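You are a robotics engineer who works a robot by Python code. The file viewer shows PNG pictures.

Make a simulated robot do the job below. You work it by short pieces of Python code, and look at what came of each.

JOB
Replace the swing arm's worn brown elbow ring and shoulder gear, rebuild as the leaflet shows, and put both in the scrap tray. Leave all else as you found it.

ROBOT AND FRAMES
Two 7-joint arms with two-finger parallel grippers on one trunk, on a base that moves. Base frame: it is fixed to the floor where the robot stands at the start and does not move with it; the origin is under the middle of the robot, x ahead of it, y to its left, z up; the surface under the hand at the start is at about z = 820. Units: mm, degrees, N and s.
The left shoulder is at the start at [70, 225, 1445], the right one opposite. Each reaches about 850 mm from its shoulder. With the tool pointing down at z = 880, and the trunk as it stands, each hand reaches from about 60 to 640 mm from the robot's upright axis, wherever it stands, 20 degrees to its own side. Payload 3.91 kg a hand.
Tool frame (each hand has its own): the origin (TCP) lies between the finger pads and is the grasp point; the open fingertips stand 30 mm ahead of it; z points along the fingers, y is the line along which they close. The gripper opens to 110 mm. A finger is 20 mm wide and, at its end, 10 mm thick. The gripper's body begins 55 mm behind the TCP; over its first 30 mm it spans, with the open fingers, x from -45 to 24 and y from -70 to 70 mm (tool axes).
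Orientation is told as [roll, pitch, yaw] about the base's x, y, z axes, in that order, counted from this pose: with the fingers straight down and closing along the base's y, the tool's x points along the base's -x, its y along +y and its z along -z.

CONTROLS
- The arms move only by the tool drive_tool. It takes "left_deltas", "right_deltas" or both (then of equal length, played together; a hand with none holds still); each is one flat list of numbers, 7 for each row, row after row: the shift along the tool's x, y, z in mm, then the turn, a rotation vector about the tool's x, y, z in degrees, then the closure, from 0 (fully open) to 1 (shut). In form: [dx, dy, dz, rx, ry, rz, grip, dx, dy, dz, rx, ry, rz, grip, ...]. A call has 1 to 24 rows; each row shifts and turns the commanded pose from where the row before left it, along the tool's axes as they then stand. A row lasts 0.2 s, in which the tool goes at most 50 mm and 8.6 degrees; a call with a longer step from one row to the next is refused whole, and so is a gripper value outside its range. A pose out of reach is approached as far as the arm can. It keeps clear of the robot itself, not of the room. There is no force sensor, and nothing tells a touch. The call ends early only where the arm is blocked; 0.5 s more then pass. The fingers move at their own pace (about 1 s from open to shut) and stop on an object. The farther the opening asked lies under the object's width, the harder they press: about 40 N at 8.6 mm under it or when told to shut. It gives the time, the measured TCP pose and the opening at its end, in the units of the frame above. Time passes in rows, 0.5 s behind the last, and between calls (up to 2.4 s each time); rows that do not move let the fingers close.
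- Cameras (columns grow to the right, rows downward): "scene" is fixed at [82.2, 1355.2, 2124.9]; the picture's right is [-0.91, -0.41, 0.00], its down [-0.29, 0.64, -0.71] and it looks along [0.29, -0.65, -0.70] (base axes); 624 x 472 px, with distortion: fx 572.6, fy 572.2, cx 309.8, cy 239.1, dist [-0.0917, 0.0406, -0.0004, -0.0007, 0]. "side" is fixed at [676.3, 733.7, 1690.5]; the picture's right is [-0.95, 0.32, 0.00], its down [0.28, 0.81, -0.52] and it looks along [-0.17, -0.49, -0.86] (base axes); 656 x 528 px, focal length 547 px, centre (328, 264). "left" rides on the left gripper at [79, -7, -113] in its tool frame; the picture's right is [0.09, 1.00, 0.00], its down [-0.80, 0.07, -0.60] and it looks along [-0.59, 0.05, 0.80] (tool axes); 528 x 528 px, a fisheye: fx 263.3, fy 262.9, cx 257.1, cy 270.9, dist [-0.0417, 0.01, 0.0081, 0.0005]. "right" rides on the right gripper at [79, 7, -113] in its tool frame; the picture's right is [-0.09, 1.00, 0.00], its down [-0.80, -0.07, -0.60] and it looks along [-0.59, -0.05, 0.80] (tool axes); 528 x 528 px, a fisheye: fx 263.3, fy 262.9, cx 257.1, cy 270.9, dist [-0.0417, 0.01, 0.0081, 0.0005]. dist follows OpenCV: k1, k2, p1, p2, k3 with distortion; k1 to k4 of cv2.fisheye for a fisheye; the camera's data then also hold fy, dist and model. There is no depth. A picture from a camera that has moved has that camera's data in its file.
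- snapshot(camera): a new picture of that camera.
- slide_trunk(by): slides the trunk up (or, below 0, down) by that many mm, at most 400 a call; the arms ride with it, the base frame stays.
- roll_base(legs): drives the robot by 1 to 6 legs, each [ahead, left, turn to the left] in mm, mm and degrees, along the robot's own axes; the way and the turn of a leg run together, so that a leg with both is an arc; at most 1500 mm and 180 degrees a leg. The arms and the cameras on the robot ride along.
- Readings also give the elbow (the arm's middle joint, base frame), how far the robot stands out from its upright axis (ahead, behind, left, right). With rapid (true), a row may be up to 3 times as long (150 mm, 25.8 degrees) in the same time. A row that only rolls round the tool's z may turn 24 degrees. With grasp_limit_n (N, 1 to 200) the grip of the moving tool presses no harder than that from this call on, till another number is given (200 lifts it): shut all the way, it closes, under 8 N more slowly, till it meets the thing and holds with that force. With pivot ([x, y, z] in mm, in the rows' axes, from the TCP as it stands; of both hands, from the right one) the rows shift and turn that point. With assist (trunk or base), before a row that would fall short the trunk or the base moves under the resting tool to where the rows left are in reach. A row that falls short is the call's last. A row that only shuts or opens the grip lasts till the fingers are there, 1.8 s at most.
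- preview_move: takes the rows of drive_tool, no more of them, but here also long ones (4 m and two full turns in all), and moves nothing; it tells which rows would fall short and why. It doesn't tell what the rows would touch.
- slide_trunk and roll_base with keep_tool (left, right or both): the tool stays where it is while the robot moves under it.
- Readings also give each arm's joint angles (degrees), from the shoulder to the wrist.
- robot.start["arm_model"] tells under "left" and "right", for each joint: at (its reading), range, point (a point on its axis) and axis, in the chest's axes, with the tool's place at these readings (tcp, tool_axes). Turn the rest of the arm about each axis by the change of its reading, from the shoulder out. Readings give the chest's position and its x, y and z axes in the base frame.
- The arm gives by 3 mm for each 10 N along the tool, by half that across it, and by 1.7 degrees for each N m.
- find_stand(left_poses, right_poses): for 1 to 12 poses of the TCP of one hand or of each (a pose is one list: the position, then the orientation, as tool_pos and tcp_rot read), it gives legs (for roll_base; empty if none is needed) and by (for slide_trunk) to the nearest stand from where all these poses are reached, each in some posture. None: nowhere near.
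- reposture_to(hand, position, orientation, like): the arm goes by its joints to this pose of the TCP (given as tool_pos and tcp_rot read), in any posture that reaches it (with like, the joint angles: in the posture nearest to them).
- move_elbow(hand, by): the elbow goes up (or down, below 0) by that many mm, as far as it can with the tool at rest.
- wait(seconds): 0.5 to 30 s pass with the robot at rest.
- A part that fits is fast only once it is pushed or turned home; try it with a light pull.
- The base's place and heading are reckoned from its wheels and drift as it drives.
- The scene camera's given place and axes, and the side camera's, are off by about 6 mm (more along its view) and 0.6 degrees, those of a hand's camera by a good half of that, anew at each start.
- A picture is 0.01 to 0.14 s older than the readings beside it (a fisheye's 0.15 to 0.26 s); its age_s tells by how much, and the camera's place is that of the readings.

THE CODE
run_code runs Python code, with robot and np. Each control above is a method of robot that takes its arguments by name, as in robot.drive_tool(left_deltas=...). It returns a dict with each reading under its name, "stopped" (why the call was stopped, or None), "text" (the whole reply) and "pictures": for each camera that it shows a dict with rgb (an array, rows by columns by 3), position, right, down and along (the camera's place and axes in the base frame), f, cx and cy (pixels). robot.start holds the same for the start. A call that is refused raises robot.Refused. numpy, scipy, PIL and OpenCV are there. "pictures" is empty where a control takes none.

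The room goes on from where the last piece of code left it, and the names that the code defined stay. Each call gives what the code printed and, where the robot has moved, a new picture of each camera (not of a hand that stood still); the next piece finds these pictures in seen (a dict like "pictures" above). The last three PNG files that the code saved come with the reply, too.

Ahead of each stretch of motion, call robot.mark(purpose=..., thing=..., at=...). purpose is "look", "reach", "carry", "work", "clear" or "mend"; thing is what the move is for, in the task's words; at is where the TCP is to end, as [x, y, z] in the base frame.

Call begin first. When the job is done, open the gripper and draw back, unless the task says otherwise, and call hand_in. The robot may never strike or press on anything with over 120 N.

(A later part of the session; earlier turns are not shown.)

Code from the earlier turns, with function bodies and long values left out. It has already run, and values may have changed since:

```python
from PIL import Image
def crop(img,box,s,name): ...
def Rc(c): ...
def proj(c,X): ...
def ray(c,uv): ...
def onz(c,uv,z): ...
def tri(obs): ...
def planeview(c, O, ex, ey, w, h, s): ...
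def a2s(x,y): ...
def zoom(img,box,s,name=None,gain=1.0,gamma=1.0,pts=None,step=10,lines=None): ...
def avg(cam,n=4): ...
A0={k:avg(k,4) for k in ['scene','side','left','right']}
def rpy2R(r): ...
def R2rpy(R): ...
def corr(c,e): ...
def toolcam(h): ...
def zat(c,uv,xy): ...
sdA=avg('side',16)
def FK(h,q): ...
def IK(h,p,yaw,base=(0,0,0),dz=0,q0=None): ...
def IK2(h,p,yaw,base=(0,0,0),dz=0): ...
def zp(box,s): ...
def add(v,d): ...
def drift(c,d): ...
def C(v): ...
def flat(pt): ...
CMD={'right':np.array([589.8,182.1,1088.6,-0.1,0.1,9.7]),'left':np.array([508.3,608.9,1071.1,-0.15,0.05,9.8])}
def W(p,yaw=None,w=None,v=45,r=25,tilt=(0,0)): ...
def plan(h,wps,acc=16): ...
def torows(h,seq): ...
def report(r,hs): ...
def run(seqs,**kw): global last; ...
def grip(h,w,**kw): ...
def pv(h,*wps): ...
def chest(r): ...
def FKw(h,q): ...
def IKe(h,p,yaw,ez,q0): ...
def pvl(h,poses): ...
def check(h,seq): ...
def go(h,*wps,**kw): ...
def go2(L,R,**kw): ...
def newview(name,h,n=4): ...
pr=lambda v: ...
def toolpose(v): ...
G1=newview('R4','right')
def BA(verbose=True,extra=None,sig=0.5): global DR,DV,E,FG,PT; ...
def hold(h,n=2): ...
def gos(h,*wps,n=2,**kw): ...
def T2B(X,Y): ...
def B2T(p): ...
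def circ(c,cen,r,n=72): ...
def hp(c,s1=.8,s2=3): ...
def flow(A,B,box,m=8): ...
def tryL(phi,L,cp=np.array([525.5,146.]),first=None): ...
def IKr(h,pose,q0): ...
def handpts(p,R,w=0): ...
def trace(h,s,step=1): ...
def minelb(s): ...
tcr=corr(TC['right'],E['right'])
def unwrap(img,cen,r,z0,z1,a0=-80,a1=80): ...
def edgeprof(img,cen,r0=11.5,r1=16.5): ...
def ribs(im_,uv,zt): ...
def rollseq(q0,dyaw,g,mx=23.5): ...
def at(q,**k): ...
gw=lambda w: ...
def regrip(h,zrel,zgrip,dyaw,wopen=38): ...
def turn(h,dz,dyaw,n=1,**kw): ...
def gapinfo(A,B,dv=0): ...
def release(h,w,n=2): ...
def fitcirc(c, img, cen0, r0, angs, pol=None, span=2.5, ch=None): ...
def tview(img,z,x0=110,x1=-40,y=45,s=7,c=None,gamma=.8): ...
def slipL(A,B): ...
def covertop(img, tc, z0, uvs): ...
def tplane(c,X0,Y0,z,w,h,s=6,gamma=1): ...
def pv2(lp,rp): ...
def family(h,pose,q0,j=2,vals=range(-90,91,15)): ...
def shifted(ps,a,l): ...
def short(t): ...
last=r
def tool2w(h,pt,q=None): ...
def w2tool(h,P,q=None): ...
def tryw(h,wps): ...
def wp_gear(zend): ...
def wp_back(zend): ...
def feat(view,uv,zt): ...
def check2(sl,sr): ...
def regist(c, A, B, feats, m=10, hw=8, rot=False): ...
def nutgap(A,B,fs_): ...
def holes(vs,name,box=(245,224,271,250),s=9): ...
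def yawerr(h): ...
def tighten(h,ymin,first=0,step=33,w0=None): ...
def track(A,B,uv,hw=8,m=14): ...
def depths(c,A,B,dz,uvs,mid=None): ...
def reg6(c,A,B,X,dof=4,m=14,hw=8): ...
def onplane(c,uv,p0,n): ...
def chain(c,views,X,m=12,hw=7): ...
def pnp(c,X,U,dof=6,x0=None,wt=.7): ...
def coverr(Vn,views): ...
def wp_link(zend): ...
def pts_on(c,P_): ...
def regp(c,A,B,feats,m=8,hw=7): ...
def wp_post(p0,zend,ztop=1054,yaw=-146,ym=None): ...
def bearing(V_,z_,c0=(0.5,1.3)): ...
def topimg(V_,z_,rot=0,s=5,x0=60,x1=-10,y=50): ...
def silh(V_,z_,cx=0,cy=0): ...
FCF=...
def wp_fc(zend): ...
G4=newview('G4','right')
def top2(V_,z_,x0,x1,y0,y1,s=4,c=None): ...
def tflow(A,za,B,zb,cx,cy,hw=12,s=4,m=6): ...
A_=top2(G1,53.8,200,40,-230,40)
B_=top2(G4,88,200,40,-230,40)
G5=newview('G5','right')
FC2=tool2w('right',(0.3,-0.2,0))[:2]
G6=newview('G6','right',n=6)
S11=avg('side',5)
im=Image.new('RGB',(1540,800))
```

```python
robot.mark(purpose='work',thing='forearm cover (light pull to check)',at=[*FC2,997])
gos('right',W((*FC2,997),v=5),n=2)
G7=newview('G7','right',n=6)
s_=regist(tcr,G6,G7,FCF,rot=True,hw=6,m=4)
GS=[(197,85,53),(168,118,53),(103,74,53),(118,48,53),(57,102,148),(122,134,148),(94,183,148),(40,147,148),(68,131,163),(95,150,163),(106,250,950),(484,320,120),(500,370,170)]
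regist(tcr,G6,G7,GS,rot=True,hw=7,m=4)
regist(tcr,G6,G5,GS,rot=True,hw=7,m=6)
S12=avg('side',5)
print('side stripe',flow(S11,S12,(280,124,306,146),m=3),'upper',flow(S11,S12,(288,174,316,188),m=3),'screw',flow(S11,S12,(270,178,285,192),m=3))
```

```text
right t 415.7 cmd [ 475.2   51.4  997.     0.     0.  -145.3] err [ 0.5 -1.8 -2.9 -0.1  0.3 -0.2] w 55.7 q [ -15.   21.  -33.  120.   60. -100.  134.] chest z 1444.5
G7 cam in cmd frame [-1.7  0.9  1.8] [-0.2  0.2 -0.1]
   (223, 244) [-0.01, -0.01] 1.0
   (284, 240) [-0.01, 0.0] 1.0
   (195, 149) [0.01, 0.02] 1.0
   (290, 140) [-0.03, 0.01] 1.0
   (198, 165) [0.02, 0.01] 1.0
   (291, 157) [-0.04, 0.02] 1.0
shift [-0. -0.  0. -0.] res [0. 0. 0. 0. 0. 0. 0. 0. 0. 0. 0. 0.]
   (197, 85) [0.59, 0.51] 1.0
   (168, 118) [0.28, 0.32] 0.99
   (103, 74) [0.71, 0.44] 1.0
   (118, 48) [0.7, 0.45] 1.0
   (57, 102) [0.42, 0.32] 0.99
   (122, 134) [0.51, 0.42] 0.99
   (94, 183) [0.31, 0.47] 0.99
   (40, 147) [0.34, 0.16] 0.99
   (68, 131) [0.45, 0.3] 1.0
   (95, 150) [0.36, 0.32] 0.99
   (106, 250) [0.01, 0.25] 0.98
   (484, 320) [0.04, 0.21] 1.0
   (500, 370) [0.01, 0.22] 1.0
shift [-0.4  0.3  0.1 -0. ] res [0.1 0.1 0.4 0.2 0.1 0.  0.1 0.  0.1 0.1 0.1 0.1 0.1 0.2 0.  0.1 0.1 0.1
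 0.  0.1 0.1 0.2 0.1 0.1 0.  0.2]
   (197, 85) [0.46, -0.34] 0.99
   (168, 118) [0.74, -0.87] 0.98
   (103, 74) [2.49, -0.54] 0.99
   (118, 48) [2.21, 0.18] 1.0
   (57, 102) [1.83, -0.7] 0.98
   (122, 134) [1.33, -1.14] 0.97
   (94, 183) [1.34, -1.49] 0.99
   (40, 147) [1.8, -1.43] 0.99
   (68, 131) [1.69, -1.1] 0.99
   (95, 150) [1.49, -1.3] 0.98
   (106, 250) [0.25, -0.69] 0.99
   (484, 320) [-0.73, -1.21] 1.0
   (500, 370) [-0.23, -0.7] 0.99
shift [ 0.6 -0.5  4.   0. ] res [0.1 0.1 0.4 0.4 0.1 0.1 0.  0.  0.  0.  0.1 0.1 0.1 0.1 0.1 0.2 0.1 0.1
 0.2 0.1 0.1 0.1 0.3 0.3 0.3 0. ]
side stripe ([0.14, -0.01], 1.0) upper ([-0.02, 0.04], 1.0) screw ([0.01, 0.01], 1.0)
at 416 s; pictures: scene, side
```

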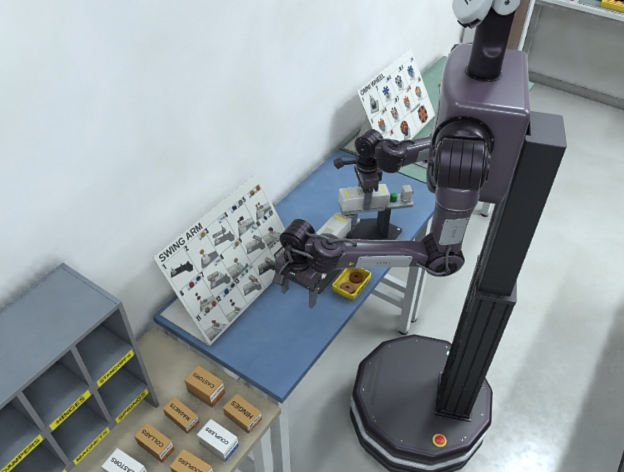

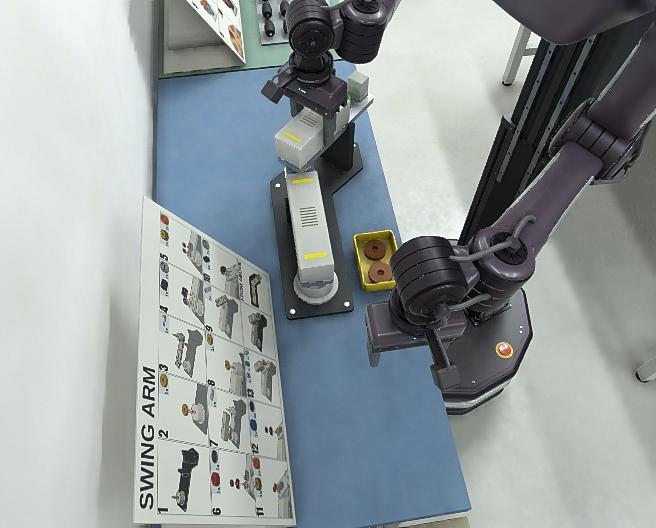

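```python
robot.mark(purpose='clear',thing='forearm cover',at=[580,-130,1050])
q=at(CMD['right'],z=994.7); run({'right':[(q,1.),(q,gw(80))]})
wps=[W((*FC2,1045),v=30,r=8),W((FC2[0]+20,FC2[1]-28,1054),v=35,r=14),W((590,-130,1050),yaw=-135,v=42)]
print(tryw('right',wps))
gos('right',*wps,n=1)
S13=avg('side',5); SC13=avg('scene',5); G8=avg('right',3)
ref=A0['side'] if isinstance(A0,dict) and 'side' in A0 else sdA
im=Image.new('RGB',(1520,1200)); im.paste(zoom(ref,(235,45,425,345),4,step=20),(0,0)); im.paste(zoom(S13,(235,45,425,345),4,step=20),(760,0)); im.save('final.png')
for nm_,bx in dict(fstripe=(280,124,306,146),fstripe2=(320,90,343,106),lamp=(339,92,352,104),block=(347,72,370,100),ustripe=(288,174,316,188),ustripe2=(300,248,330,262),screwA=(338,296,354,312),tray=(353,228,404,292),leaflet=(150,380,260,500)).items():
    print(nm_,flow(ref,S13,bx,m=4))
```

```text
right t 416.6 cmd [ 475.2   51.4  994.7    0.     0.  -145.3] err [ 2.8 -2.  -0.7 -0.2 -0.4 -0.2] w 79.6 q [ -14.   21.  -33.  119.   59. -100.  134.] chest z 1444.7
ok 12
right t 420.2 cmd [ 590. -130. 1050.    0.    0. -135.] err [ 3.  -0.1  0.2 -0.2 -0.1 -0.2] w 79.6 q [  -4.   19.    4.  108.   54. -114.   92.] chest z 1445.0
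fstripe ([-0.57, 0.16], 0.98)
fstripe2 ([-0.24, 0.25], 0.87)
lamp ([-0.16, 0.37], 0.92)
block ([-0.08, 0.24], 0.83)
ustripe ([-0.24, 0.02], 0.99)
ustripe2 ([0.47, -0.08], 0.98)
screwA ([0.04, 0.01], 0.96)
tray ([-0.47, 0.23], 0.58)
leaflet ([0.0, 0.0], 1.0)
at 420 s; pictures: scene, right, side, final.png
```

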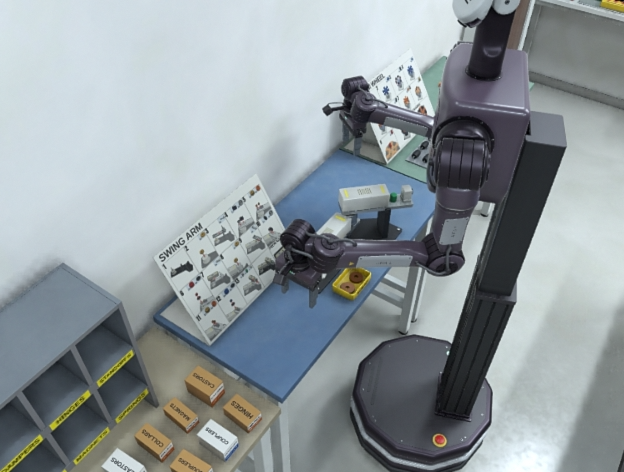

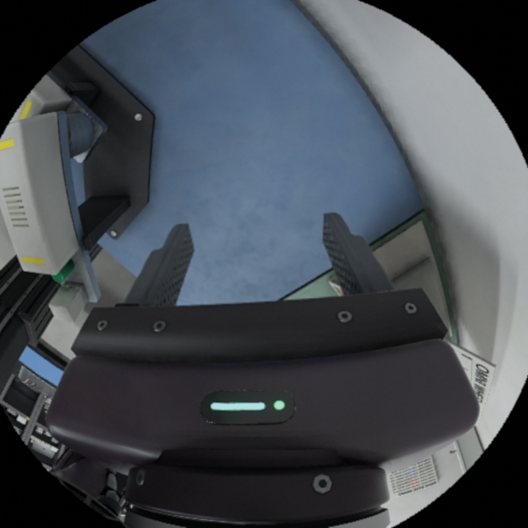

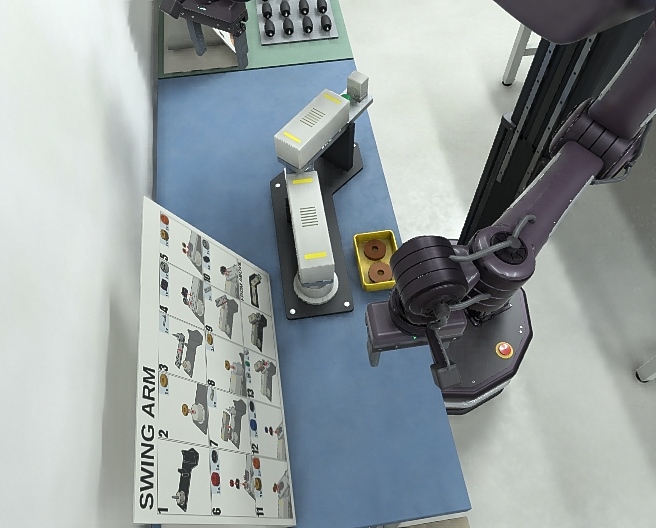

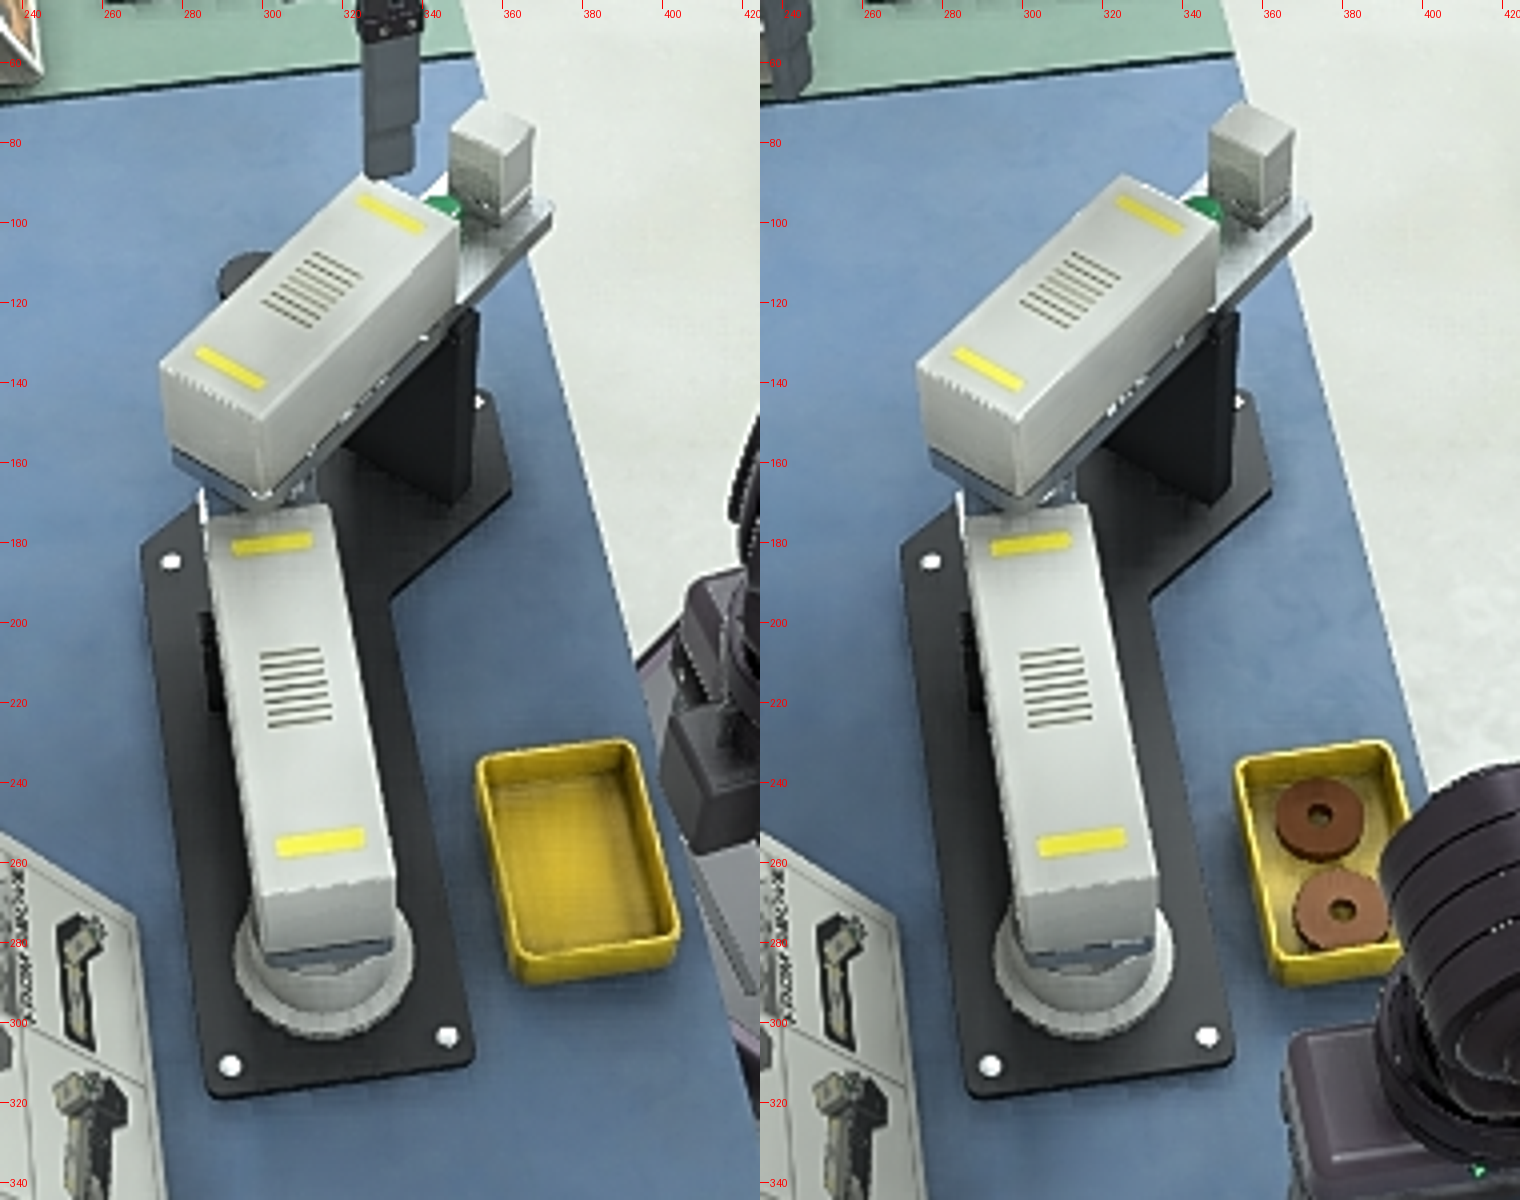

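```python
ref2=A0['scene'] if isinstance(A0,dict) and 'scene' in A0 else robot.start['pictures']['scene']
im=Image.new('RGB',(1600,1000)); im.paste(zoom(ref2,(130,30,450,430),2.5,step=40),(0,0)); im.paste(zoom(SC13,(130,30,450,430),2.5,step=40),(800,0)); im.save('final2.png')
for nm_,bx in dict(leaflet=(170,220,250,320),omni=(378,125,410,160),boxes=(150,365,260,450)).items(): print(nm_,flow(ref2,SC13,bx,m=4))
print(last['text'])
```

```text
leaflet ([-0.0, -0.0], 1.0)
omni ([0.11, -0.08], 0.28)
boxes ([0.01, 0.01], 1.0)
t: 420.2
left_tool_pos: [489.7, 497.2, 1010.9]
left_tcp_rot: [-0.2, 0.2, -100.2]
left_grip_width: 75.5
left_joint angles: [-4.9, -10.2, 19.7, 109.4, -36.3, -103.7, -95.0]
left_elbow: [172.3, 356.2, 1147.5]
right_tool_pos: [593.0, -130.1, 1050.2]
right_tcp_rot: [-0.2, -0.1, -135.2]
right_grip_width: 79.6
right_joint angles: [-4.2, 18.8, 3.5, 108.0, 53.5, -113.9, 91.6]
right_elbow: [263.3, -136.9, 1161.2]
right joints allow a turn about the tool's z of: [80.0, -80.0]
trunk travel left (down, up): [-940.0, 0.0]
robot x, y, heading: [137.0, 169.3, 9.8]
stands out: [488.0, 265.0, 365.0, 432.0]
chest position: [145.4, 168.0, 1445.0]
chest axes: [[0.9856, 0.1692, -0.0026], [-0.1692, 0.9856, 0.0006], [0.0026, -0.0002, 1.0]]
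at 420 s; pictures: final2.png
```

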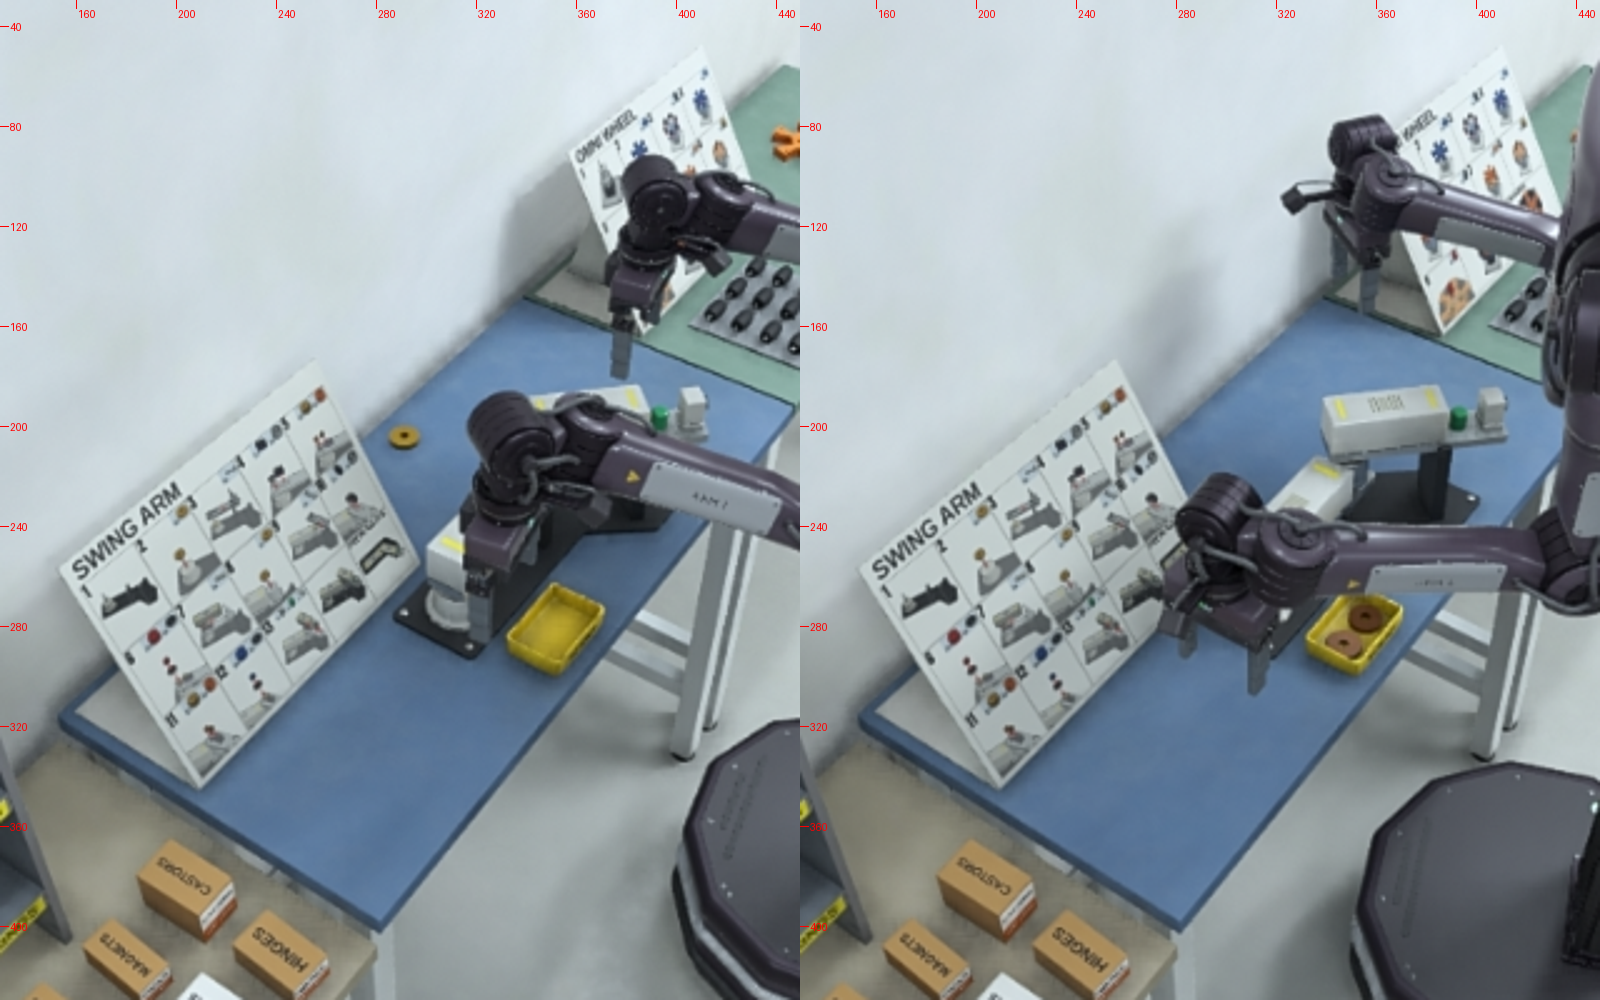

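Request:
hand_in()

```text
Handed in.
```

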